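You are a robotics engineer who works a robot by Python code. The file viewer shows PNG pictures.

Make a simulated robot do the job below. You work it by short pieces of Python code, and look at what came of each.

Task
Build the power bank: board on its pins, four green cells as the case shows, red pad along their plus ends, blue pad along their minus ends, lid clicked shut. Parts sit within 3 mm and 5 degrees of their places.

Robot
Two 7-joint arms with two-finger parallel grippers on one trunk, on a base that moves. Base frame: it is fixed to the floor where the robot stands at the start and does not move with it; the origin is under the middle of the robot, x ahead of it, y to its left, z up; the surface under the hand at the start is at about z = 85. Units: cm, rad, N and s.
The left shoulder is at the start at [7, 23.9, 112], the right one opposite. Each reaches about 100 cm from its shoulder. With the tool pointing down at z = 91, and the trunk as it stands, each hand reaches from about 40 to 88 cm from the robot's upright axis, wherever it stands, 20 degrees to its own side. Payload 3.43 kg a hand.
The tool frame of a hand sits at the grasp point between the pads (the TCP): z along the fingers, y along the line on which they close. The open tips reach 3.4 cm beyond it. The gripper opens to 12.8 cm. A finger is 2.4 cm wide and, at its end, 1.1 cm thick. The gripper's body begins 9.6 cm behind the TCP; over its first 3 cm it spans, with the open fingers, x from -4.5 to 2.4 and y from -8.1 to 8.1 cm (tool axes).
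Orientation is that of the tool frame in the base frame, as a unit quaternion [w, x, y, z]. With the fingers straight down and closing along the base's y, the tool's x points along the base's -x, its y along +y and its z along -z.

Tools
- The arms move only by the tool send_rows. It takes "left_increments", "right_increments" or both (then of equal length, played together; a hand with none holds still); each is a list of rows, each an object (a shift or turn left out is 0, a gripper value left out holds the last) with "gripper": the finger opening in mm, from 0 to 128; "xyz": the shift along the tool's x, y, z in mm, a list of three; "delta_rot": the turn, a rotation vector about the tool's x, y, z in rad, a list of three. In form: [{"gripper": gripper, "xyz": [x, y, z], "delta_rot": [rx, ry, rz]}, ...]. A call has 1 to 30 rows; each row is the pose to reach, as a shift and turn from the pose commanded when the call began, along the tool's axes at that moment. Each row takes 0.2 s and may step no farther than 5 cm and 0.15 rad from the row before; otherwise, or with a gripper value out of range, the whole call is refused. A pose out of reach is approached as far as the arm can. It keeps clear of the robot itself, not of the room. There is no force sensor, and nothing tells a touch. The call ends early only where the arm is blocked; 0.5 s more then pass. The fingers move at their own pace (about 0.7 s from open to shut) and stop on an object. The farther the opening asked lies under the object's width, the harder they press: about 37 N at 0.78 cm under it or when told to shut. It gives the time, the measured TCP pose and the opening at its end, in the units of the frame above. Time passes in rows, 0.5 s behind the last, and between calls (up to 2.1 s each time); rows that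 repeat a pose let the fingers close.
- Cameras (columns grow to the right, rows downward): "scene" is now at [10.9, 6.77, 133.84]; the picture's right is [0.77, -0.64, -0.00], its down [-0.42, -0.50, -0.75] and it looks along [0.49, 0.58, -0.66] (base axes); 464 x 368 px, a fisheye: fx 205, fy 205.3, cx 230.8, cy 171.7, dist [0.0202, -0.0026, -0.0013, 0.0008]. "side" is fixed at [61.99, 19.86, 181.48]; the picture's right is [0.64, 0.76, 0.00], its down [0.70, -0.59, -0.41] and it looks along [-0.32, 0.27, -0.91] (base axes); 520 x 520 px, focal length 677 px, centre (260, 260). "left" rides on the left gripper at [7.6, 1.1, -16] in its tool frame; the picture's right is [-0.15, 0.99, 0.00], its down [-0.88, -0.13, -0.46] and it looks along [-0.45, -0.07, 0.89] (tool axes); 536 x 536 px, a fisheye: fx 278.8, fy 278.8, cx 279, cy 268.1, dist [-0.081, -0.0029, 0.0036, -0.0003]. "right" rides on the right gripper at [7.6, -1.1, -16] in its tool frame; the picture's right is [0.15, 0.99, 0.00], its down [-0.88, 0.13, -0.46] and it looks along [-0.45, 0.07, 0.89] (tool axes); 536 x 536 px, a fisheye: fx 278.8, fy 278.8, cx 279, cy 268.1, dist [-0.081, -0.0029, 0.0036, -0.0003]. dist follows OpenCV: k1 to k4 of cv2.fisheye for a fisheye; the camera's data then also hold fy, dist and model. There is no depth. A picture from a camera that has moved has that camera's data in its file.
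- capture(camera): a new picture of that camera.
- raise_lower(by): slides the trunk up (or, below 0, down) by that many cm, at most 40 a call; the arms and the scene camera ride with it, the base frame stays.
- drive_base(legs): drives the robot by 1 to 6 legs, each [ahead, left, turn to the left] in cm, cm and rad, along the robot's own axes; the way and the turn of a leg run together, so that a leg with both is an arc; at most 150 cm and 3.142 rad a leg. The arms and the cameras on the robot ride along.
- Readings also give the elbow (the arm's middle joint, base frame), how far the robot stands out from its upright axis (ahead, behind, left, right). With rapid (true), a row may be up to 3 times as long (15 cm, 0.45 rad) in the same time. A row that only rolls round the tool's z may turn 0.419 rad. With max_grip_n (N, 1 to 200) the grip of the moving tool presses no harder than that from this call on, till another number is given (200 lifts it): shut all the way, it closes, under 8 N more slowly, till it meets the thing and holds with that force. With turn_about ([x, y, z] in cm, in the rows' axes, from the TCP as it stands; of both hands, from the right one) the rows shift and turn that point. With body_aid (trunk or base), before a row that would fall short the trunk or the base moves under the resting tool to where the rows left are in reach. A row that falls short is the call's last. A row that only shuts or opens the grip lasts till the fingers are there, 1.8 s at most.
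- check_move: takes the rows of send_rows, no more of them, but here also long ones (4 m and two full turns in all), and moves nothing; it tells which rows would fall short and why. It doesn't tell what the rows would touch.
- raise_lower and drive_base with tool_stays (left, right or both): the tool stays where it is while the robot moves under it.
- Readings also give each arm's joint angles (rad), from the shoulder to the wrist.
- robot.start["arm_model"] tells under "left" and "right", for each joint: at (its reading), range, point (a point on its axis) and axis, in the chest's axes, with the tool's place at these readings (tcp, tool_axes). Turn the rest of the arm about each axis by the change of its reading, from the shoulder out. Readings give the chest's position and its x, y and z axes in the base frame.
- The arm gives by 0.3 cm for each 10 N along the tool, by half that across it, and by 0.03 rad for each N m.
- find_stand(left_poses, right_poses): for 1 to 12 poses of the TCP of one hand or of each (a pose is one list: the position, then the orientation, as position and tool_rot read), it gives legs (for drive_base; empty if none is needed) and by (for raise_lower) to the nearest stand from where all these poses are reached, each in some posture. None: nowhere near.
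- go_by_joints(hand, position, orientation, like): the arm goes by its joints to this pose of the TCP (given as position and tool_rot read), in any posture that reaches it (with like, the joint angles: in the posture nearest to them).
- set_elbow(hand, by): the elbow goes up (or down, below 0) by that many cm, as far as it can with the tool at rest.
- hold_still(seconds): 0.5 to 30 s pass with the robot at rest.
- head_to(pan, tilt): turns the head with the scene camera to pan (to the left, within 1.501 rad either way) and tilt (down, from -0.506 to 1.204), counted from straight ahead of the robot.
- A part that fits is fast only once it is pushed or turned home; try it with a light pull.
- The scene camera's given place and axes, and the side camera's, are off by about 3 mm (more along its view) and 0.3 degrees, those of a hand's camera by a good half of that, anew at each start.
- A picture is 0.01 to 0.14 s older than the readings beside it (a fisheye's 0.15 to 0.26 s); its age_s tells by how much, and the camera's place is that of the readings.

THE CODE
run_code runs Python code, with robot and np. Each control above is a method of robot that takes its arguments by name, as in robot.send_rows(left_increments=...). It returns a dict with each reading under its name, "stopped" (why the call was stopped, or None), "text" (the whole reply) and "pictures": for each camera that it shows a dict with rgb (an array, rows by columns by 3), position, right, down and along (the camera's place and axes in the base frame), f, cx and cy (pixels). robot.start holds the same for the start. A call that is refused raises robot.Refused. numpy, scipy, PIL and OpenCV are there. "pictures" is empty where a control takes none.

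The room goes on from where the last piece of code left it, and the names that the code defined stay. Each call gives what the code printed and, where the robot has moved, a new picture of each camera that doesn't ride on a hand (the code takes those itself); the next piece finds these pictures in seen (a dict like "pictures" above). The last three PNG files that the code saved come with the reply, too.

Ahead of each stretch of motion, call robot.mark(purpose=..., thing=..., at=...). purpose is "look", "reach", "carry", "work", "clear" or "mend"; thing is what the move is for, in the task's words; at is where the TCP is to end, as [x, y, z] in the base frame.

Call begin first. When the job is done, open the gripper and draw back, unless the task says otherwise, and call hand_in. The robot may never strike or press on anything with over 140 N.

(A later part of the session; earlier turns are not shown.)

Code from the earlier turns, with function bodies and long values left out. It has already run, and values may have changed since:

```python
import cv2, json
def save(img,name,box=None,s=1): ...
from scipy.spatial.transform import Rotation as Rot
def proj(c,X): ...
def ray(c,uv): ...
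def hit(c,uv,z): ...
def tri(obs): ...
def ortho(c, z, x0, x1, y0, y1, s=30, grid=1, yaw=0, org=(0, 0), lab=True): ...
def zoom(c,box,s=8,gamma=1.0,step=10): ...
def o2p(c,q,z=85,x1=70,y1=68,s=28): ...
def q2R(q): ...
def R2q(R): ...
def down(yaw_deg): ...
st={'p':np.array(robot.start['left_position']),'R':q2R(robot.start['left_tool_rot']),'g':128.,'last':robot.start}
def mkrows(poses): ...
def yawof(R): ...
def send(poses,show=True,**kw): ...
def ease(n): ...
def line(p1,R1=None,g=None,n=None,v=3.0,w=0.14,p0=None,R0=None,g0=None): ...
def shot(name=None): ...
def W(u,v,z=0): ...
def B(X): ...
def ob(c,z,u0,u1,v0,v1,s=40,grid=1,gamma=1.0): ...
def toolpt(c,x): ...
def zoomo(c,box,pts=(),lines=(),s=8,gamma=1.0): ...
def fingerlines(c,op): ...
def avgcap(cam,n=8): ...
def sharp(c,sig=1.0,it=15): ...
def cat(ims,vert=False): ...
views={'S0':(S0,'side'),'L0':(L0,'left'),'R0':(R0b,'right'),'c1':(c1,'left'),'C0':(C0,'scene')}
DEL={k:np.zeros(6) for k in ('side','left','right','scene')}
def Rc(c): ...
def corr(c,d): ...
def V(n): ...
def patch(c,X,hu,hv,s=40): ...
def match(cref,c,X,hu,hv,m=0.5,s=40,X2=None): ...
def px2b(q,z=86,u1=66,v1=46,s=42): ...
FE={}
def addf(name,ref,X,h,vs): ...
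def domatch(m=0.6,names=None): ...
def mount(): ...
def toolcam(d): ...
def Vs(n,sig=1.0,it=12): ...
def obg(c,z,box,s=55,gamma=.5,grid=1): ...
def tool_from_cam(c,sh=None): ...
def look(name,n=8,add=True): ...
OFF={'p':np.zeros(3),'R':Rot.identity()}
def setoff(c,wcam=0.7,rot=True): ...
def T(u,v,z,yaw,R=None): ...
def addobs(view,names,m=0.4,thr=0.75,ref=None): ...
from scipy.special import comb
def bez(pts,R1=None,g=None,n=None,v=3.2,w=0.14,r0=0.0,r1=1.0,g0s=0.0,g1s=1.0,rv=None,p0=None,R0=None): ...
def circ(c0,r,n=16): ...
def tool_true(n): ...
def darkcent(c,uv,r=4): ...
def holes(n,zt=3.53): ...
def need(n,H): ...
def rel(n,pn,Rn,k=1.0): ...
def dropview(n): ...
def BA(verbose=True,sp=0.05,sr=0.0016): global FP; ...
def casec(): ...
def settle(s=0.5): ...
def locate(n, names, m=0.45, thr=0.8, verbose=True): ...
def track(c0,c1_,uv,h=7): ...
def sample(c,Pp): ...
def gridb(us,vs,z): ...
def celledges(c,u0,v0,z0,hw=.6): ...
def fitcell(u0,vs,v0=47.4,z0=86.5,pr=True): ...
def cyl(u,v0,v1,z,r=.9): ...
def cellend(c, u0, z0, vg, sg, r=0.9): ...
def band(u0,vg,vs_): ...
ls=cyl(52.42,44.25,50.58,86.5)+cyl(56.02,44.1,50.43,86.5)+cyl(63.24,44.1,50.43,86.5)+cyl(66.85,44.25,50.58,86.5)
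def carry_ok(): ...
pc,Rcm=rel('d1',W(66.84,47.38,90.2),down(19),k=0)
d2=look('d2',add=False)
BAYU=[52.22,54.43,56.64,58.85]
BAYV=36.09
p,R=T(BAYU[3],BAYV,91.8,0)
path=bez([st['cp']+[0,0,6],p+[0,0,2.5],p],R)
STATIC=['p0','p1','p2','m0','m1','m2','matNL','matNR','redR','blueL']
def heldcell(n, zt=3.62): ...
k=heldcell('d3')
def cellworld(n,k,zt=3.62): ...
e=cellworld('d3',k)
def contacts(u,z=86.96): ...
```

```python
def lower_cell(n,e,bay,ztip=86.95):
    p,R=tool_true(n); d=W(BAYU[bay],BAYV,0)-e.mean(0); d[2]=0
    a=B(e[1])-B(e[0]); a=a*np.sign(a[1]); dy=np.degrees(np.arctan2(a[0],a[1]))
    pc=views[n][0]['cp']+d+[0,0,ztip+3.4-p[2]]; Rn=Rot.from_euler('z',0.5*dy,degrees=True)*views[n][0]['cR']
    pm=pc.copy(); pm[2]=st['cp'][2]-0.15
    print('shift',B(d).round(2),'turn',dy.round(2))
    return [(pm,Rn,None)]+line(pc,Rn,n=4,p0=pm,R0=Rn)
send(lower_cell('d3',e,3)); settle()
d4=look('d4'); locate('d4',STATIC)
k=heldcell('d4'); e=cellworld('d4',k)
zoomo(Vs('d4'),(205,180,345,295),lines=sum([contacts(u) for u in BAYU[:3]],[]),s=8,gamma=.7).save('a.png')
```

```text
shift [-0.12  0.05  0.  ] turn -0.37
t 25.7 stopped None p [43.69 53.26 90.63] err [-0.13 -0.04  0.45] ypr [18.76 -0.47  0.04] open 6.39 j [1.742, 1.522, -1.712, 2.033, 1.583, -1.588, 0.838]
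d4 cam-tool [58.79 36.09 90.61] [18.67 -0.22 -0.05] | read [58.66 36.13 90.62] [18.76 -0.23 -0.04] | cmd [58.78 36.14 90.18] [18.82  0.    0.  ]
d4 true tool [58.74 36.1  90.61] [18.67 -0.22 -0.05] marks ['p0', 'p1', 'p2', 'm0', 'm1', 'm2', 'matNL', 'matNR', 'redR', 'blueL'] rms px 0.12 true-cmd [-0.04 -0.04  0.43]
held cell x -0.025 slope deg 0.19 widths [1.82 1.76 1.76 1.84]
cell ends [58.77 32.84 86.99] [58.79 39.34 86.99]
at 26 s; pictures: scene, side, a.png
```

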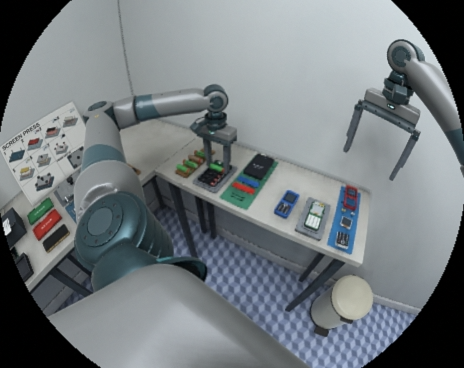

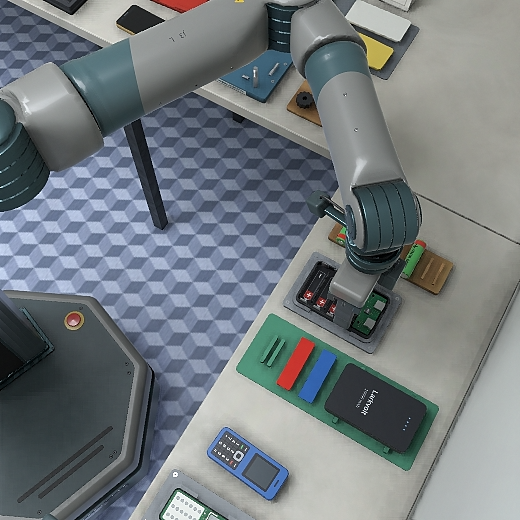

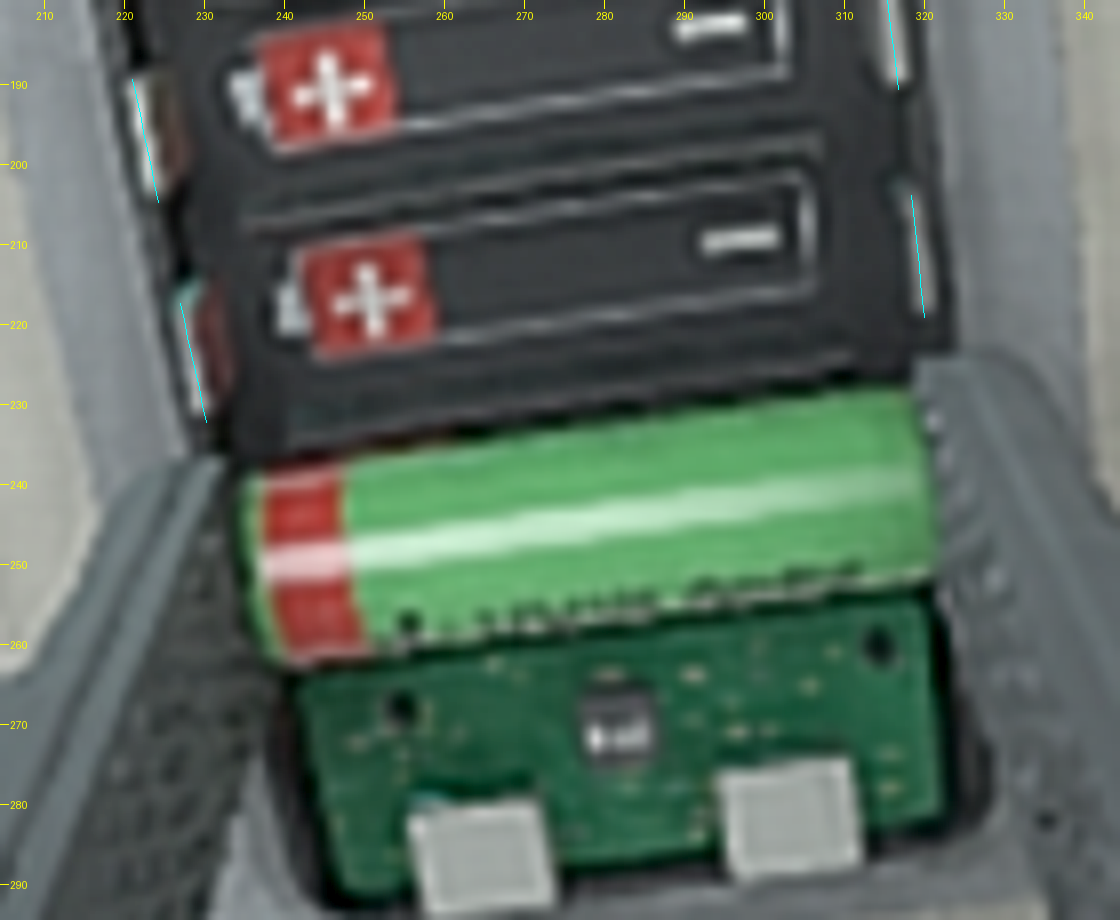

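```python
robot.mark(purpose='clear',thing='green cell',at=st['p'].round(1).tolist())
p=st['cp']+W(0.04,0,.25)
send([(p,st['cR'],None),(p,st['cR'],76)]); 
d5=look('d5'); locate('d5',STATIC)
def bandtop(n,u0,v0,z0=87.3):
    c=V(n); vs=np.arange(v0-.8,v0+.8,.02); I=sample(c,gridb(np.linspace(u0-.15,u0+.15,5),vs,z0)).mean(0); g=I[:,0]-I[:,1]; g=(g-g.min())/(g.max()-g.min())
    w=np.clip(g-.5,0,None); return (w*vs).sum()/w.sum()
ls=cyl(58.85,32.99,39.34,86.42)
zoomo(Vs('d5'),(205,180,345,295),lines=ls,s=8,gamma=.7).save('a.png')
S2=avgcap('side',6); C2=avgcap('scene',6)
zoomo(corr(S2,DEL['side']),(290,255,400,350),lines=ls,s=9,gamma=.7).save('b.png')
```

```text
t 27.1 stopped None p [43.89 53.23 90.56] err [ 0.04 -0.09  0.13] ypr [18.76 -0.11 -0.02] open 7.63 j [1.74, 1.518, -1.71, 2.032, 1.587, -1.588, 0.838]
d5 cam-tool [58.71 36.02 90.56] [18.67 -0.14 -0.02] | read [58.83 36.04 90.56] [18.76 -0.11 -0.02] | cmd [58.82 36.14 90.43] [18.82  0.    0.  ]
d5 true tool [58.81 35.98 90.48] [18.7  -0.16  0.  ] marks ['p0', 'p1', 'p2', 'm0', 'm1', 'm2', 'matNL', 'matNR', 'redR', 'blueL'] rms px 0.18 true-cmd [-0.01 -0.15  0.05]
at 30 s; pictures: scene, side, a.png, b.png
```

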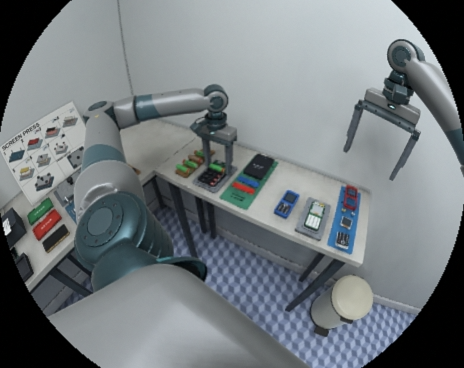

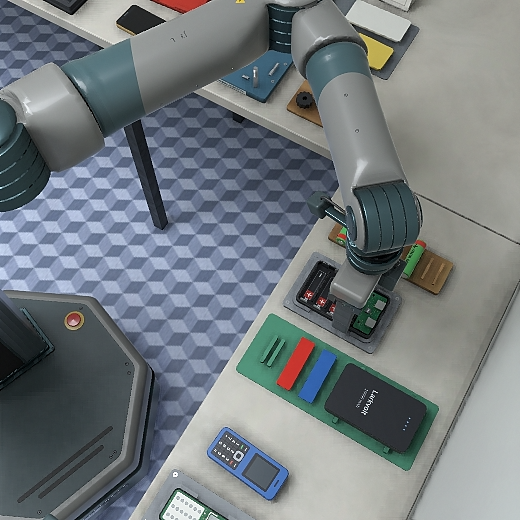

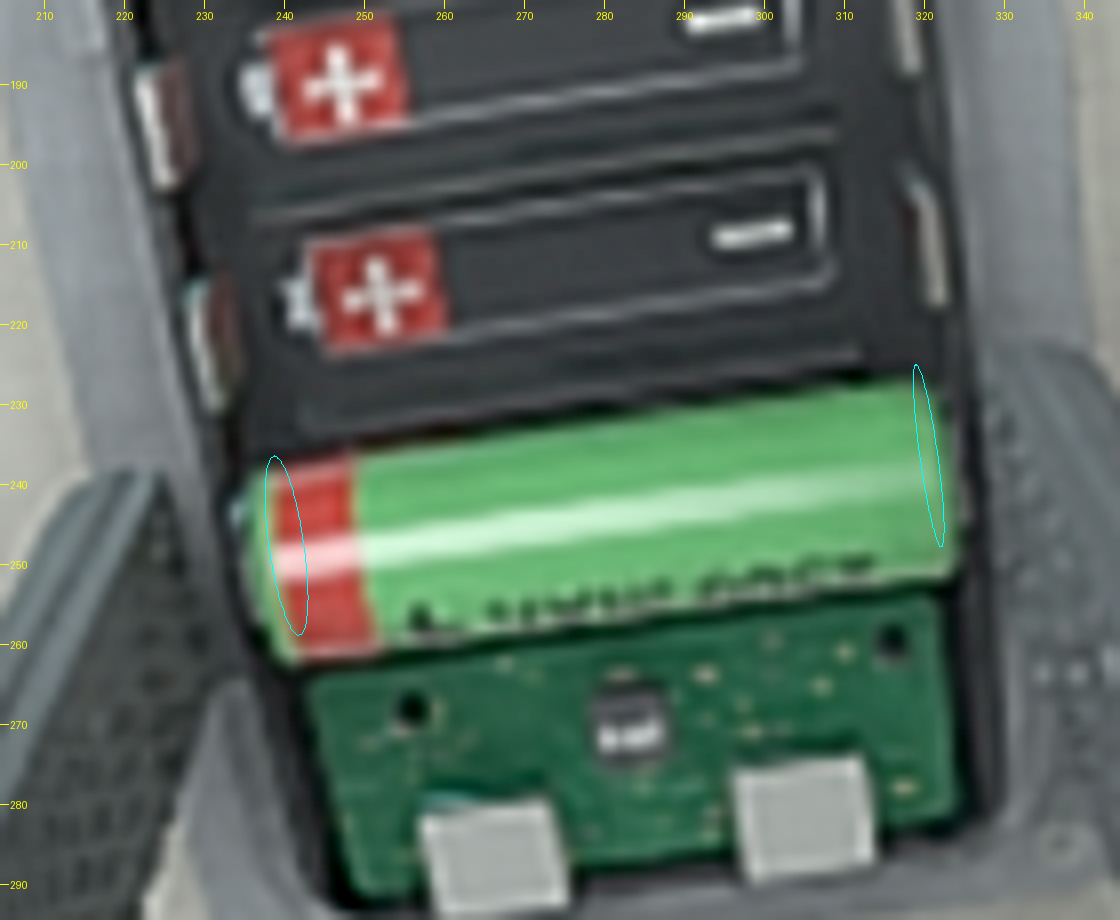

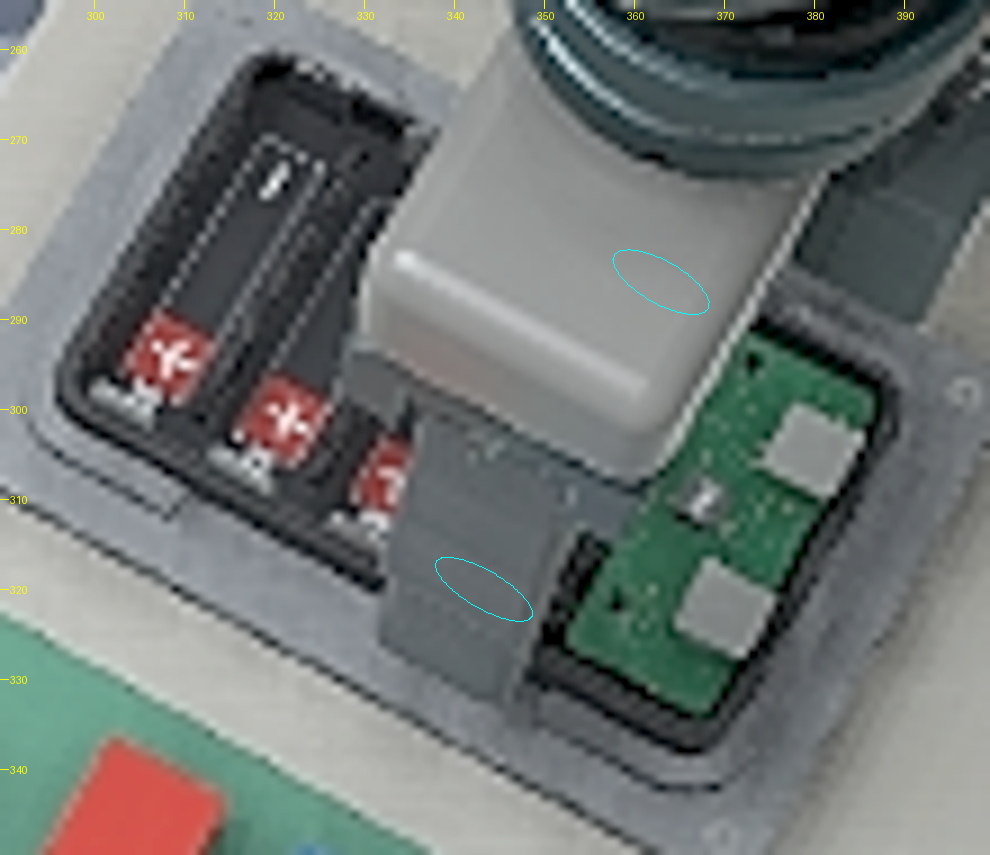

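```python
print(d5['sd'])
d6=look('d6'); locate('d6',STATIC); print(d6['sd'])
for uv in ((243,245),(275,254),(318,240),(251,216),(282,270)): print(uv,track(d4,d6,uv,8),track(d5,d6,uv,8))
ls=cyl(58.85,32.99,39.34,86.42)
cat([zoomo(Vs('d6'),(215,205,335,280),lines=ls,s=9,gamma=.7),zoomo(Vs('d6'),(215,205,335,280),lines=cyl(58.80,32.95,39.3,86.95),s=9,gamma=.7)],True).save('a.png')
C2=avgcap('scene',10); zoom(sharp(C2,.8,10),(190,150,245,195),18,.7).save('b.png')
R2=avgcap('right',10); zoom(sharp(R2,.8,10),(470,110,536,210),10,.7).save('c.png')
```

```text
6.727759388966729
d6 cam-tool [58.71 36.02 90.55] [18.67 -0.14 -0.02] | read [58.83 36.04 90.56] [18.76 -0.11 -0.02] | cmd [58.82 36.14 90.43] [18.82  0.    0.  ]
d6 true tool [58.81 35.99 90.48] [18.71 -0.17  0.  ] marks ['p0', 'p1', 'p2', 'm0', 'm1', 'm2', 'matNL', 'matNR', 'redR', 'blueL'] rms px 0.18 true-cmd [-0.02 -0.15  0.06]
2.381600094412538
(243, 245) (array([ 1.   , -0.375]), 0.97) (array([-0.125,  0.   ]), 1.0)
(275, 254) (array([ 4.   , -0.375]), 0.9) (array([ 3.625, -0.25 ]), 0.89)
(318, 240) (array([ 4.   , -0.625]), 0.85) (array([0.375, 0.   ]), 0.96)
(251, 216) (array([ 1.25, -0.5 ]), 0.99) (array([-0.125,  0.   ]), 1.0)
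(282, 270) (array([1.5, 0. ]), 0.99) (array([0.   , 0.125]), 0.99)
at 36 s; pictures: a.png, b.png, c.png
```

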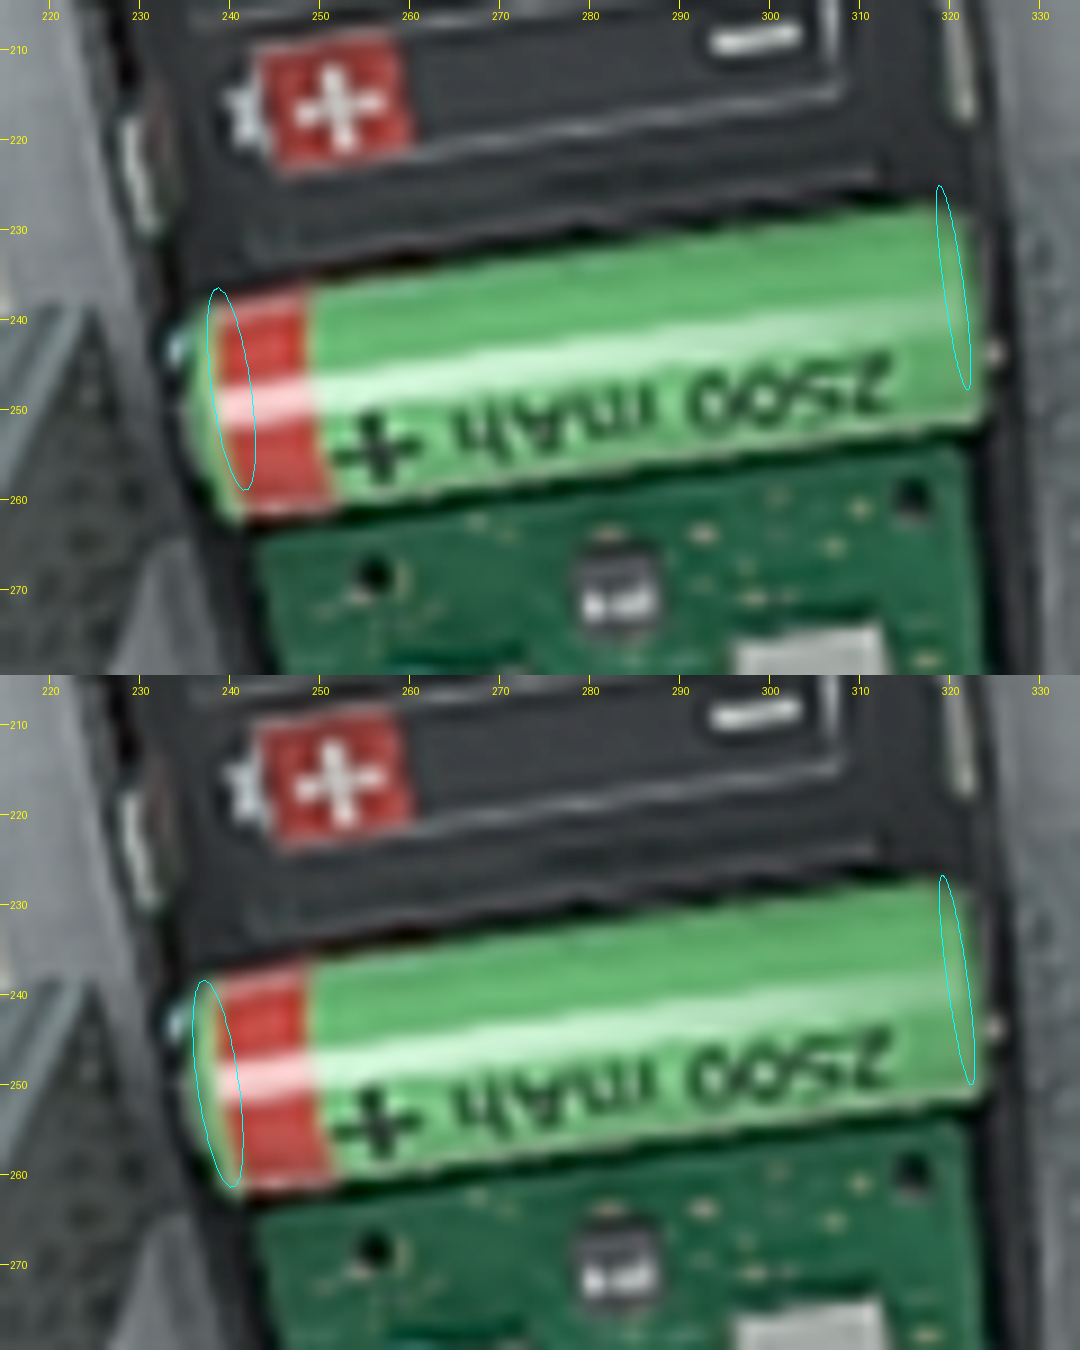

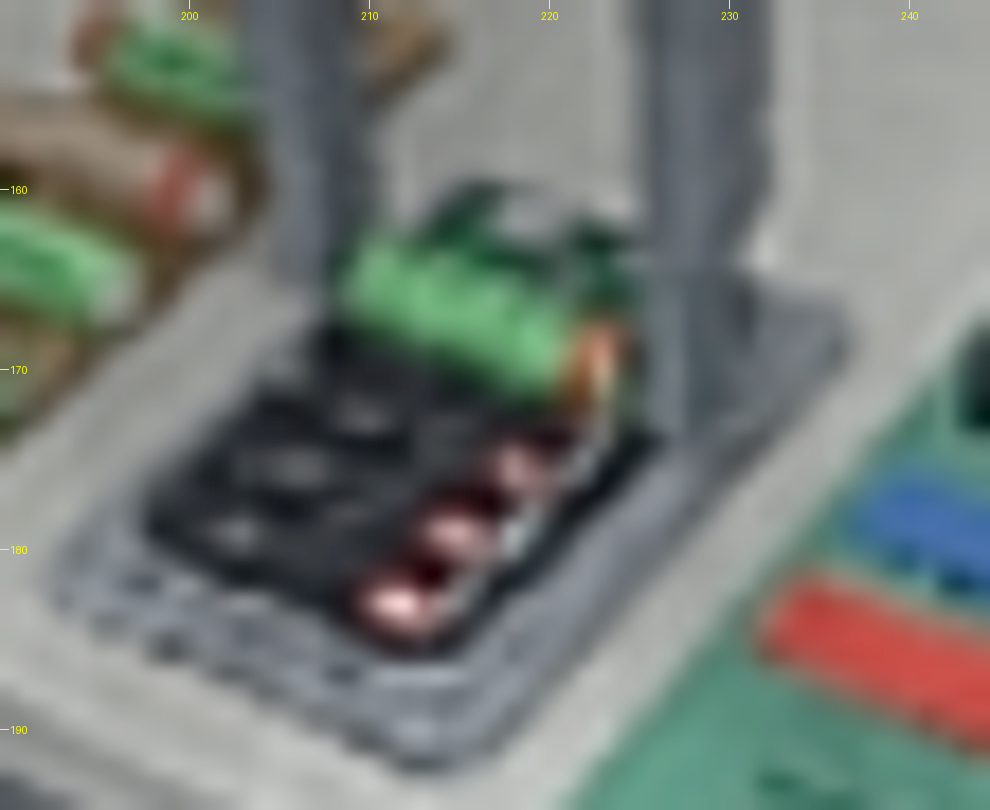

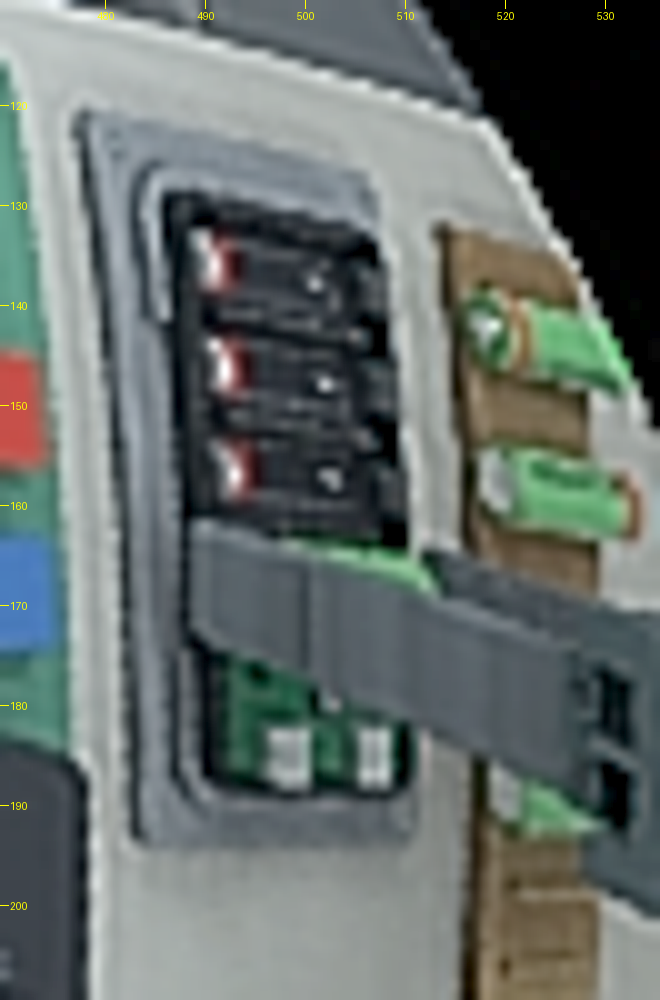

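```python
robot.mark(purpose='work',thing='green cell',at=W(58.85,36.09,90.7).round(1).tolist())
R=down(19); top=W(58.87,36.17,91.6); low=W(58.87,36.17,90.72-0.17-0.55)
rows=line(top,R,n=2)+[(top,R,40)]+line(low,R,n=5,p0=top,R0=R)
send(rows); settle()
d7=look('d7',n=4); locate('d7',STATIC)
zoomo(Vs('d7'),(205,190,345,290),lines=cyl(58.85,32.99,39.34,86.42),s=8,gamma=.7).save('a.png')
```

```text
t 40.0 stopped None p [43.99 53.09 90.93] err [ 0.1  -0.28  0.93] ypr [18.76 -0.57 -0.09] open 4.01 j [1.731, 1.518, -1.693, 2.026, 1.587, -1.592, 0.836]
d7 cam-tool [58.92 35.96 90.96] [18.8  -0.43 -0.2 ] | read [58.89 35.87 90.93] [18.76 -0.57 -0.09] | cmd [58.87 36.17 90.  ] [19.  0.  0.]
d7 true tool [58.91 35.96 90.91] [18.79 -0.5  -0.11] marks ['p0', 'p1', 'p2', 'm0', 'm1', 'm2', 'matNL', 'matNR', 'redR', 'blueL'] rms px 0.12 true-cmd [ 0.04 -0.21  0.91]
at 41 s; pictures: scene, side, a.png
```

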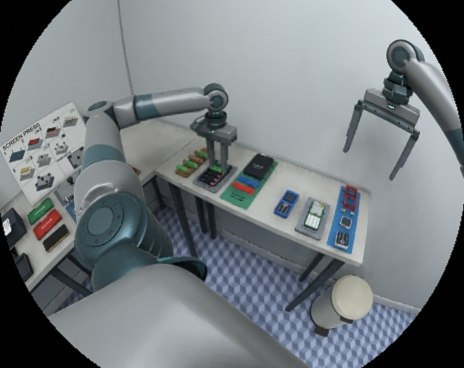

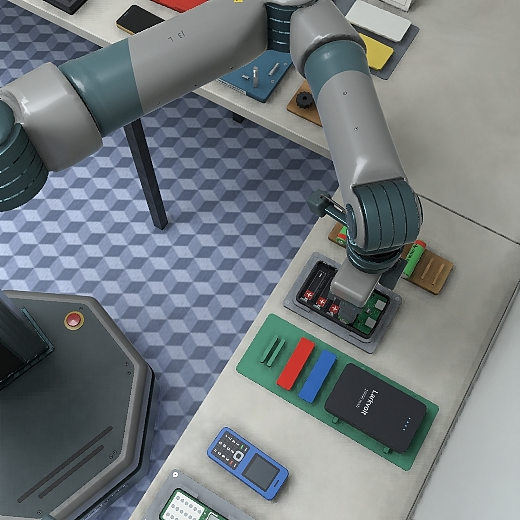

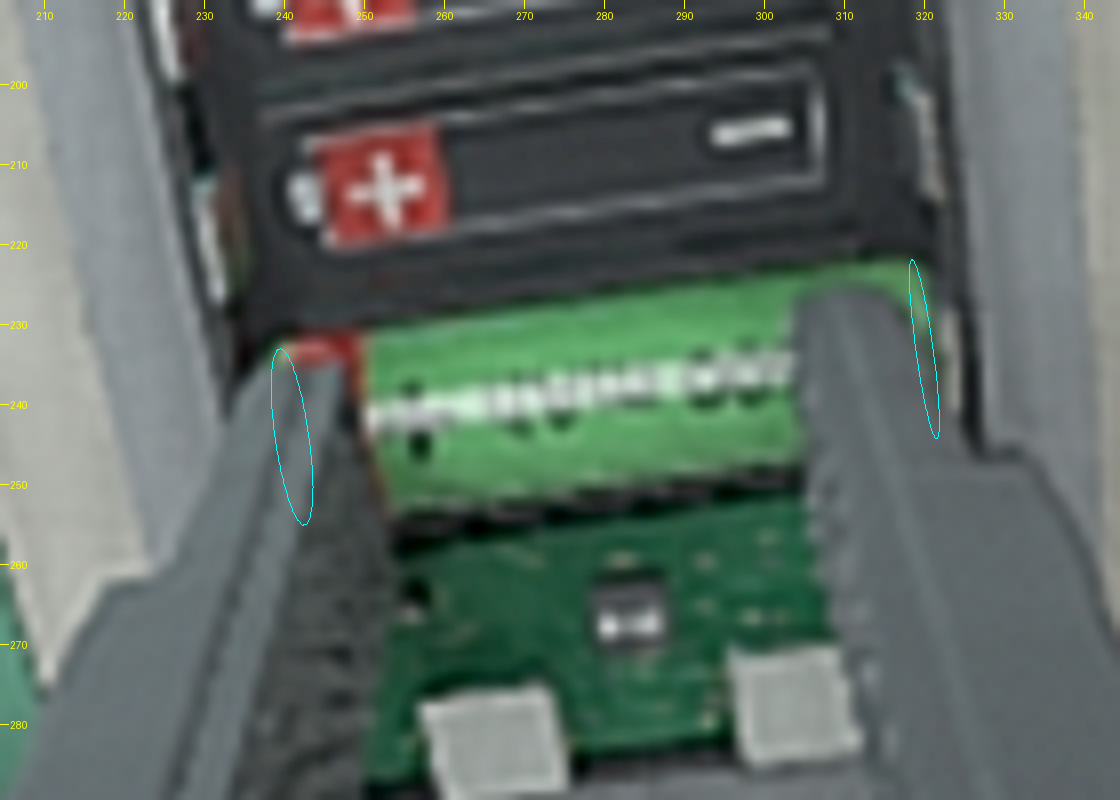

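```python
r=send(line(st['cp']-[0,0,.45],n=2)); settle()
d8=look('d8',n=4); locate('d8',STATIC)
for uv in ((251,213),(282,267),(257,241),(298,237)): print(uv,track(d7,d8,uv,8))
```

```text
t 41.2 stopped None p [43.99 53.08 90.92] err [ 0.1  -0.29  1.37] ypr [18.89 -0.7   0.  ] open 4.01 j [1.728, 1.518, -1.693, 2.026, 1.583, -1.59, 0.836]
d8 cam-tool [58.95 35.98 91.02] [18.76 -0.8  -0.11] | read [58.87 35.87 90.92] [19.   -0.92 -0.04] | cmd [58.87 36.17 89.55] [19.  0.  0.]
d8 true tool [58.88 35.95 90.91] [18.84 -0.85 -0.04] marks ['p0', 'p1', 'p2', 'm0', 'm1', 'm2', 'matNL', 'matNR', 'redR', 'blueL'] rms px 0.11 true-cmd [ 0.01 -0.22  1.36]
(251, 213) (array([0., 0.]), 1.0)
(282, 267) (array([0., 0.]), 1.0)
(257, 241) (array([0., 0.]), 1.0)
(298, 237) (array([0., 0.]), 1.0)
at 42 s; pictures: scene, side
```

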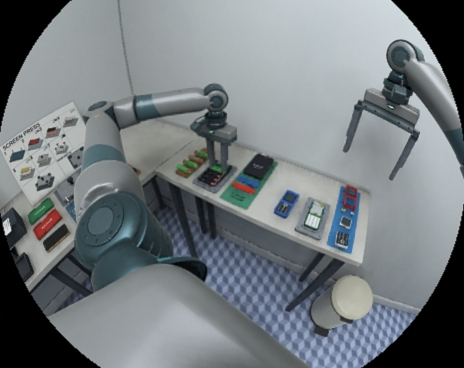

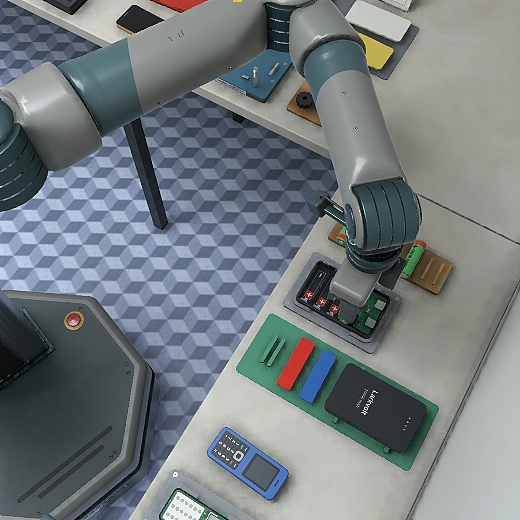

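```python
def arc(p1,R1=None,g=None,up0=1.0,up1=1.5,h0=3.0,h1=3.0,n=None,v=3.2,w=0.14,r0=0.0,r1=1.0,g0s=0.15,g1s=0.7,rv=None,p0=None,R0=None,g0=None,trap=False,mid=None):
    p0=st['cp'] if p0 is None else np.asarray(p0,float); p1=np.asarray(p1,float); Z=np.array([0,0,1.])
    P_=np.array([p0+up0*Z,p0+(up0+h0)*Z]+([] if mid is None else [mid])+[p1+(up1+h1)*Z,p1+up1*Z]); k=len(P_)-1
    t=np.linspace(0,1,400); C=sum(comb(k,i)*((1-t)**(k-i)*t**i)[:,None]*P_[i] for i in range(k+1))
    C=np.vstack([p0-1e-6*Z,C,p1-1e-6*Z])
    L_=np.concatenate([[0],np.cumsum(np.linalg.norm(np.diff(C,axis=0),axis=1))])
    R0=st['cR'] if R0 is None else R0; R1=R0 if R1 is None else R1
    rv=(R1*R0.inv()).as_rotvec() if rv is None else np.asarray(rv,float)
    if n is None: n=int(max(3,np.ceil(1.571*max(L_[-1]/v,np.linalg.norm(rv)/w/(r1-r0)))))
    g0=st['g'] if g0 is None else g0
    sm=lambda x:0.5-0.5*np.cos(np.pi*np.clip(x,0,1))
    def tz(x,a=0.12):
        x=np.clip(x,0,1); m=1/(1-a)
        return m*x*x/(2*a) if x<a else (1-m*(1-x)**2/(2*a) if x>1-a else m*(x-a/2))
    out=[]
    for i in range(1,n+1):
        x=i/n; s=sm(x)*L_[-1]; p=np.array([np.interp(s,L_,C[:,j]) for j in range(3)])
        f=(tz if trap else sm)((x-r0)/(r1-r0))
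        out.append((p,Rot.from_rotvec(rv*f)*R0,None if g is None else g0+(g-g0)*sm((x-g0s)/(g1s-g0s))))
    return out
def showpath(path):
    prev=(st['cp'],st['cR'])
    for q in path:
        print(B(q[0]).round(2),yawof(q[1])[0].round(1),None if q[2] is None else round(q[2]),'step',np.linalg.norm(q[0]-prev[0]).round(2),(q[1]*prev[1].inv()).magnitude().round(3)); prev=q
robot.mark(purpose='reach',thing='green cell',at=W(63.22,47.3,90.15).round(1).tolist())
pg=W(63.22+0.08,47.3-0.1,89.98)
path=arc(pg,down(19),g=77,up0=2.0,up1=1.6,h0=1.8,h1=2.0,n=10,g0s=.25,g1s=.7)
showpath(path)
send(path+[(pg,down(19),55)],max_grip_n=25)
e1=look('e1',n=4); locate('e1',STATIC); print(st['last']['left_opening'])
zoomo(Vs('e1'),(205,200,345,285),s=8,gamma=.8).save('a.png')
ob(Vs('e1'),86.45,50,65,31,42,s=60,gamma=.7).save('b.png')
```

```text
Traceback (most recent call last):
  File "code40", line 29, in <module>
    showpath(path)
    ~~~~~~~~^^^^^^
  File "code40", line 25, in showpath
    print(B(q[0]).round(2),yawof(q[1])[0].round(1),None if q[2] is None else round(q[2]),'step',np.linalg.norm(q[0]-prev[0]).round(2),(q[1]*prev[1].inv()).magnitude().round(3)); prev=q
                                                                                                                                      ^^^^^^^^^^^^^^^^^^^^^^^^^^^^^^^^^^^^^^
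AttributeError: 'float' object has no attribute 'round'
at 42 s; pictures: none, as the robot has not moved
```

```python
def showpath(path):
    prev=(st['cp'],st['cR'])
    for q in path:
        print(B(q[0]).round(2),round(float(yawof(q[1])[0]),1),None if q[2] is None else round(q[2]),'step',round(float(np.linalg.norm(q[0]-prev[0])),2),round(float((q[1]*prev[1].inv()).magnitude()),3)); prev=q
showpath(path)
for q in path:
    b=B(q[0]); assert b[2]>91.3 or abs(b[1]-47.2)<.15 or abs(b[1]-36.17)<.15
send(path+[(pg,down(19),55)],max_grip_n=25)
e1=look('e1',n=4); locate('e1',STATIC); print(st['last']['left_opening'])
zoomo(Vs('e1'),(205,200,345,285),s=8,gamma=.8).save('a.png')
ob(Vs('e1'),86.45,50,65,31,42,s=60,gamma=.7).save('b.png')
```

```text
[58.87 36.17 89.95] 19.0 40 step 0.4 0.0
[58.87 36.17 91.11] 19.0 40 step 1.16 0.0
[59.25 37.11 92.36] 19.0 41 step 1.61 0.0
[60.08 39.18 92.82] 19.0 49 step 2.28 0.0
[61.02 41.51 92.99] 19.0 62 step 2.53 0.0
[61.96 43.86 92.91] 19.0 73 step 2.53 0.0
[62.8  45.94 92.55] 19.0 77 step 2.28 0.0
[63.3  47.2  91.54] 19.0 77 step 1.69 0.0
[63.3  47.2  90.38] 19.0 77 step 1.16 0.0
[63.3  47.2  89.98] 19.0 77 step 0.4 0.0
t 45.3 stopped None p [44.44 65.28 90.19] err [-0.04  0.04  0.21] ypr [18.89 -0.34 -0.06] open 6.4 j [1.667, 1.574, -1.639, 1.726, 1.569, -1.588, 0.483]
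e1 cam-tool [63.29 47.19 90.09] [18.96 -0.29 -0.05] | read [63.27 47.26 90.19] [18.89 -0.34 -0.06] | cmd [63.3  47.2  89.98] [19.  0.  0.]
e1 true tool [63.23 47.13 90.12] [ 1.889e+01 -3.100e-01 -1.000e-02] marks ['p0', 'p1', 'p2', 'm0', 'm1', 'm2', 'matNL', 'matNR', 'blueL'] rms px 0.1 true-cmd [-0.07 -0.07  0.14]
6.4
at 45 s; pictures: scene, side, a.png, b.png
```

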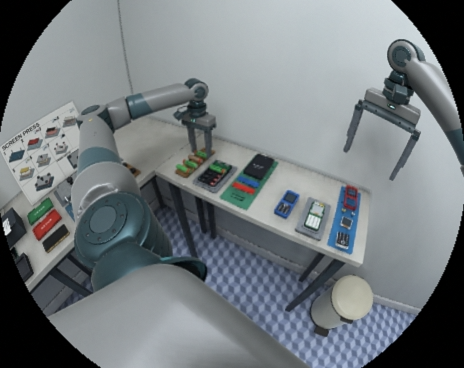

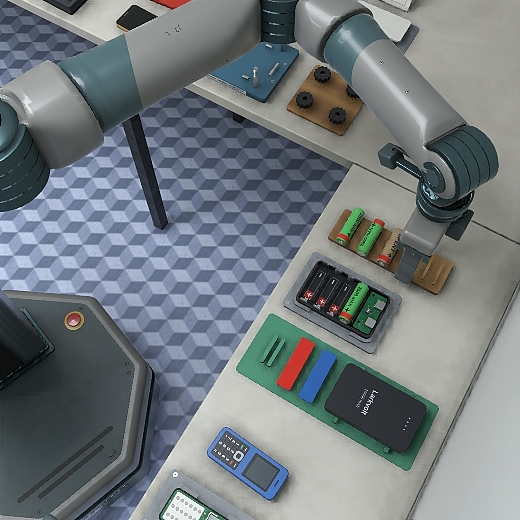

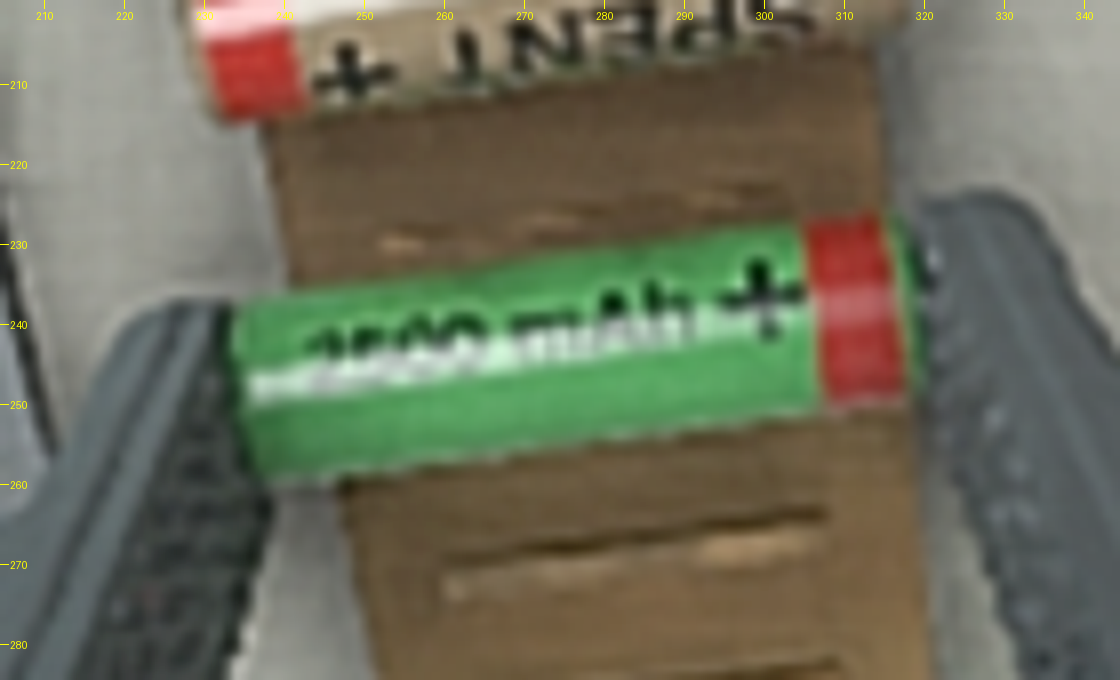

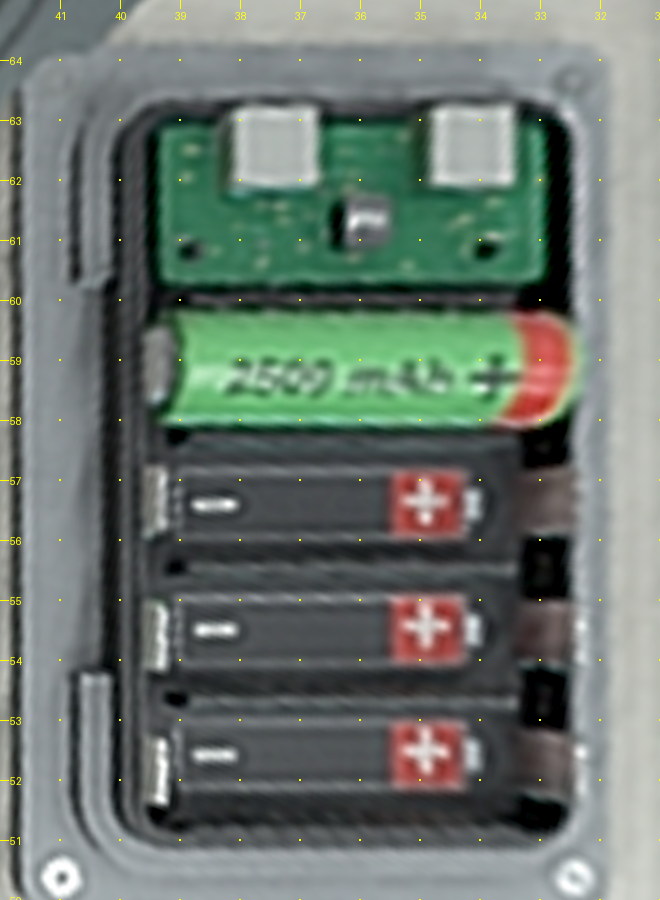

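```python
views['S3']=(avgcap('side',4),'side')
band(58.85,33.5,['S3','e1'])
robot.mark(purpose='carry',thing='green cell',at=W(BAYU[2],BAYV,90.6).round(1).tolist())
ph=W(BAYU[2],BAYV+0.05,91.7)
path=arc(ph,down(-161),rv=[0,0,-np.pi],up0=2.2,up1=0.7,h0=2.2,h1=1.8,n=19,r0=0.2,r1=0.88)
path=arc(ph,down(-161),rv=[0,0,-np.pi],up0=2.2,up1=0.7,h0=2.2,h1=1.8,n=19,r0=0.22,r1=0.88,trap=True)
showpath(path)
print(robot.check_move(left_increments=mkrows(path))['text'])
```

```text
58.85 band v 33.56 top z 87.35 [-0. -0.]
[63.3  47.2  90.09] 19.0 None step 0.11 0.0
[63.3  47.2  90.43] 19.0 None step 0.34 0.0
[63.3  47.2  90.99] 19.0 None step 0.55 0.0
[63.3  47.2  91.74] 19.0 None step 0.75 0.0
[63.2  47.03 92.62] 15.4 None step 0.9 0.064
[62.71 46.23 93.15] 1.6 None step 1.08 0.24
[62.11 45.22 93.46] -14.7 None step 1.21 0.285
[61.44 44.12 93.64] -31.0 None step 1.3 0.285
[60.74 42.95 93.75] -47.3 None step 1.36 0.285
[60.03 41.77 93.79] -63.7 None step 1.38 0.285
[59.33 40.61 93.77] -80.0 None step 1.36 0.285
[58.66 39.49 93.69] -96.3 None step 1.3 0.285
[58.04 38.46 93.55] -112.6 None step 1.21 0.285
[57.48 37.54 93.35] -128.9 None step 1.09 0.285
[57.02 36.78 93.08] -145.2 None step 0.93 0.285
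[56.7  36.23 92.68] -158.2 None step 0.75 0.226
[56.64 36.14 92.15] -161.0 None step 0.54 0.049
[56.64 36.14 91.81] -161.0 None step 0.34 0.0
[56.64 36.14 91.7 ] -161.0 None step 0.11 0.0
every row is in reach
at 45 s; pictures: scene, side
```

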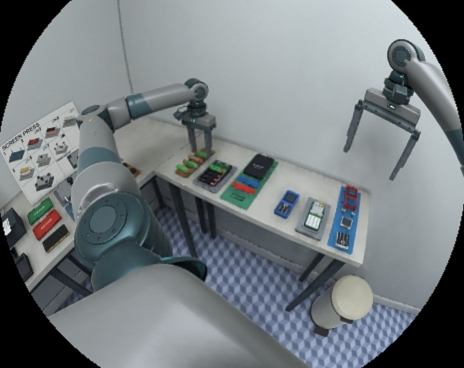

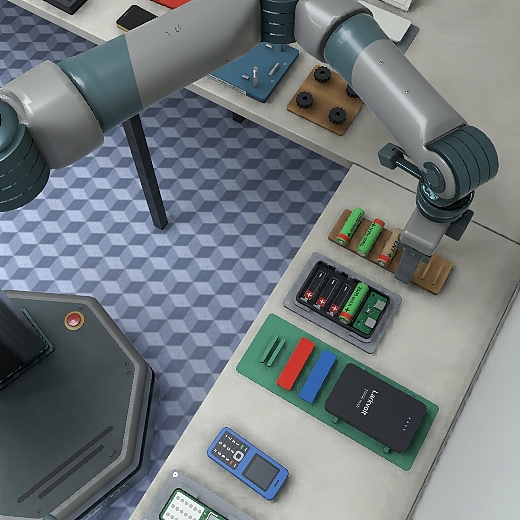

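```python
def mkrows(poses):
    rows=[]; prev=np.zeros(3)
    for p,R,g in poses:
        rv=(st['cR'].inv()*R).as_rotvec(); a=np.linalg.norm(rv)
        if a>2.5:
            alt=rv/a*(a-2*np.pi)
            if np.linalg.norm(alt-prev)<np.linalg.norm(rv-prev): rv=alt
        prev=rv
        r={'xyz':(st['cR'].inv().apply(np.asarray(p)-st['cp'])*10).tolist(),'delta_rot':rv.tolist()}
        if g is not None: r['gripper']=float(g)
        rows.append(r)
    return rows
# marks on the board, seen from the far side too
for nm,X,h in (('bUL',W(62.38,37.67,87.0),(.8,.9)),('bUR',W(62.38,34.5,87.0),(.8,.9)),('bHL',W(60.84,38.82,86.43),(.4,.4)),('bHR',W(60.84,33.89,86.43),(.4,.4))):
    addf(nm,'d1',X,h,[]); FE[nm]['obs']={'d1':FE[nm]['uv']}
for v in ('S3','e1'): addobs(v,['bUL','bUR','bHL','bHR'])
addobs('d7',['bUL','bHR']); addobs('S3',['p0','p1','p2','m0','m1','m2'])
for nm in ('bUL','bUR','bHL','bHR'):
    X,r=tri([(V(v),uv) for v,uv in FE[nm]['obs'].items()]); FE[nm]['X']=X; print(nm,B(X).round(2),np.round(r,1).tolist())
try:
    send(path)
except robot.Refused as ex:
    print('refused',ex)
    path=arc(ph,down(-161),rv=[0,0,-np.pi],up0=2.2,up1=0.7,h0=2.2,h1=1.8,n=30,r0=0.2,r1=0.97,trap=True); showpath(path)
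```

```text
S3 {'bUL': 0.93, 'bUR': 0.95, 'bHL': 0.91, 'bHR': 0.93}
e1 {'bUL': 0.97, 'bUR': 0.97, 'bHL': 0.96, 'bHR': 0.94}
d7 {'bUL': 0.89, 'bHR': 0.7}
S3 {'p0': 0.91, 'p1': 0.91, 'p2': 0.92, 'm0': 0.94, 'm1': 0.9, 'm2': 0.89}
bUL [62.4  37.68 87.  ] [[0.1, 0.2], [-0.2, 0.1], [-0.2, 0.2], [0.4, -0.2]]
bUR [62.41 34.52 87.  ] [[0.2, 0.3], [-0.3, -0.1], [-0.0, 0.2]]
bHL [60.84 38.83 86.43] [[0.1, 0.0], [-0.1, -0.0], [-0.0, 0.2]]
bHR [60.85 33.93 86.45] [[0.2, 0.1], [-0.2, -0.0], [-0.1, 0.1]]
refused row 6 steps farther than a row can; nothing moved
[63.3  47.2  90.03] 19.0 None step 0.05 0.0
[63.3  47.2  90.16] 19.0 None step 0.14 0.0
[63.3  47.2  90.39] 19.0 None step 0.23 0.0
[63.3 47.2 90.7] 19.0 None step 0.31 0.0
[63.3 47.2 91.1] 19.0 None step 0.4 0.0
[63.3  47.2  91.58] 19.0 None step 0.48 0.0
[63.3  47.2  92.13] 17.4 None step 0.55 0.028
[63.17 46.99 92.67] 12.6 None step 0.6 0.084
[62.88 46.5  93.03] 4.7 None step 0.68 0.138
[62.52 45.91 93.27] -4.1 None step 0.73 0.155
[62.13 45.26 93.45] -13.0 None step 0.78 0.155
[61.71 44.57 93.58] -21.9 None step 0.82 0.155
[61.28 43.85 93.68] -30.7 None step 0.84 0.155
[60.84 43.11 93.74] -39.6 None step 0.86 0.155
[60.39 42.36 93.78] -48.4 None step 0.87 0.155
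[59.94 41.61 93.79] -57.3 None step 0.87 0.155
[59.49 40.87 93.78] -66.1 None step 0.86 0.155
[59.06 40.15 93.74] -75.0 None step 0.84 0.155
[58.64 39.45 93.68] -83.8 None step 0.82 0.155
[58.24 38.79 93.6 ] -92.7 None step 0.78 0.155
[57.86 38.17 93.5 ] -101.5 None step 0.73 0.155
[57.52 37.6  93.37] -110.4 None step 0.68 0.155
[57.21 37.09 93.21] -119.3 None step 0.62 0.155
[56.94 36.65 93.01] -128.1 None step 0.55 0.155
[56.74 36.3  92.76] -137.0 None step 0.47 0.155
[56.64 36.14 92.42] -145.8 None step 0.39 0.155
[56.64 36.14 92.11] -154.0 None step 0.31 0.142
[56.64 36.14 91.88] -159.1 None step 0.23 0.089
[56.64 36.14 91.75] -161.0 None step 0.14 0.033
[56.64 36.14 91.7 ] -161.0 None step 0.05 0.0
at 45 s; pictures: scene, side
```

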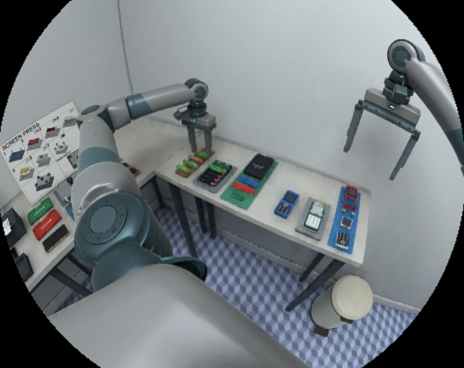

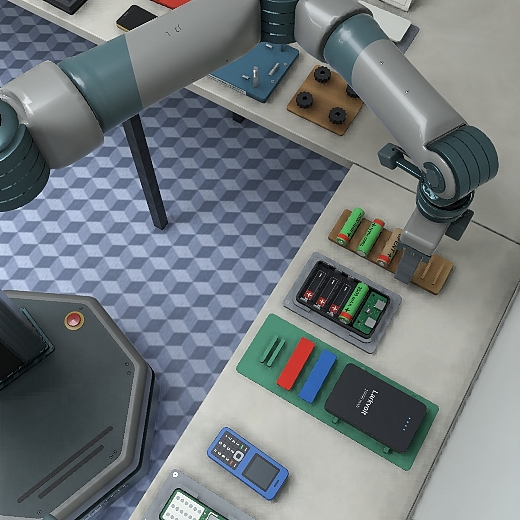

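```python
def turnpath(p1,ang,zc,nup=3,ndn=3,g=None,wmax=0.146,zlo0=None,zlo1=None,gspan=(0.0,0.6)):
    # rise, travel while turning by ang about the vertical, come down
    p0=st['cp'].copy(); R0=st['cR']; p1=np.asarray(p1,float); g0=st['g']
    m=int(np.ceil(abs(ang)/wmax+1)); wts=np.ones(m); wts[0]=wts[-1]=.5; fr=np.cumsum(wts)/wts.sum()
    n=nup+m+ndn; out=[]; sm=lambda x:0.5-0.5*np.cos(np.pi*np.clip(x,0,1))
    for i in range(1,n+1):
        j=i-nup; f=0 if j<=0 else (1 if j>m else fr[j-1])
        s=sm((j+0.3)/(m+0.3)); p=p0+(p1-p0)*s
        z=p0[2]+(zc-p0[2])*sm(i/(nup+2.0))+(p1[2]-zc)*sm((i-(n-ndn-2.0))/(ndn+2.0))
        p[2]=z
        out.append((p,Rot.from_rotvec([0,0,ang*f])*R0,None if g is None else g0+(g-g0)*sm((j/m-gspan[0])/(gspan[1]-gspan[0]))))
    return out
path=turnpath(ph,-np.pi,93.3,nup=4,ndn=2); showpath(path)
send(path); settle()
FAR=['bUL','bUR','bHL','bHR','p0','p1','m0','m1','matNL','matNR','redR','blueL','blueR','logo']
e2=look('e2',n=6); locate('e2',FAR)
k=heldcell('e2',3.65); e=cellworld('e2',k,3.65)
zoomo(Vs('e2'),(205,150,345,300),lines=sum([contacts(u) for u in BAYU],[]),s=7,gamma=.7).save('a.png')
save(e2['rgb'],'b.png',s=2)
```

```text
[63.3 47.2 90.2] 19.0 None step 0.22 0.0
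[63.3  47.2  90.81] 19.0 None step 0.61 0.0
[63.3  47.2  91.64] 19.0 None step 0.83 0.0
[63.3  47.2  92.47] 19.0 None step 0.83 0.0
[63.25 47.12 93.08] 14.9 None step 0.61 0.071
[63.14 46.94 93.3 ] 6.7 None step 0.31 0.143
[62.98 46.66 93.3 ] -1.5 None step 0.32 0.143
[62.76 46.3  93.3 ] -9.6 None step 0.43 0.143
[62.49 45.85 93.3 ] -17.8 None step 0.52 0.143
[62.17 45.32 93.3 ] -26.0 None step 0.61 0.143
[61.81 44.73 93.3 ] -34.2 None step 0.69 0.143
[61.42 44.08 93.3 ] -42.4 None step 0.76 0.143
[61.01 43.39 93.3 ] -50.5 None step 0.81 0.143
[60.57 42.67 93.3 ] -58.7 None step 0.84 0.143
[60.13 41.93 93.3 ] -66.9 None step 0.86 0.143
[59.68 41.19 93.3 ] -75.1 None step 0.87 0.143
[59.24 40.45 93.3 ] -83.3 None step 0.86 0.143
[58.81 39.74 93.3 ] -91.5 None step 0.83 0.143
[58.4  39.06 93.3 ] -99.6 None step 0.79 0.143
[58.02 38.43 93.3 ] -107.8 None step 0.74 0.143
[57.67 37.85 93.3 ] -116.0 None step 0.67 0.143
[57.37 37.35 93.3 ] -124.2 None step 0.59 0.143
[57.11 36.92 93.3 ] -132.4 None step 0.5 0.143
[56.91 36.59 93.3 ] -140.5 None step 0.4 0.143
[56.76 36.34 93.3 ] -148.7 None step 0.29 0.143
[56.67 36.19 93.07] -156.9 None step 0.29 0.143
[56.64 36.14 92.5 ] -161.0 None step 0.57 0.071
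[56.64 36.14 91.93] -161.0 None step 0.57 0.0
[56.64 36.14 91.7 ] -161.0 None step 0.23 0.0
t 51.5 stopped None p [41.65 52.32 91.78] err [-0.14 -0.29  0.08] ypr [-1.6066e+02 -1.1000e-01 -2.0000e-02] open 6.4 j [1.508, 1.553, -1.431, 2.098, 1.604, -1.639, -2.26]
e2 cam-tool [56.62 35.98 91.7 ] [-1.6073e+02 -6.0000e-02 -2.0000e-01] | read [56.43 35.93 91.77] [-1.6066e+02 -1.1000e-01 -2.0000e-02] | cmd [56.64 36.14 91.7 ] [-161.    0.    0.]
e2 true tool [56.6  35.94 91.7 ] [-1.6053e+02 -3.0000e-02 -1.4000e-01] marks ['bUL', 'bUR', 'bHL', 'bHR', 'p0', 'm0', 'matNR', 'redR', 'blueL', 'blueR', 'logo'] rms px 0.33 true-cmd [-0.04 -0.2   0.  ]
held cell x 0.134 slope deg 4.74 widths [1.98 1.98 2.   2.1 ]
cell ends [56.43 39.2  88.06] [57.03 32.71 88.04]
at 52 s; pictures: scene, side, a.png, b.png
```

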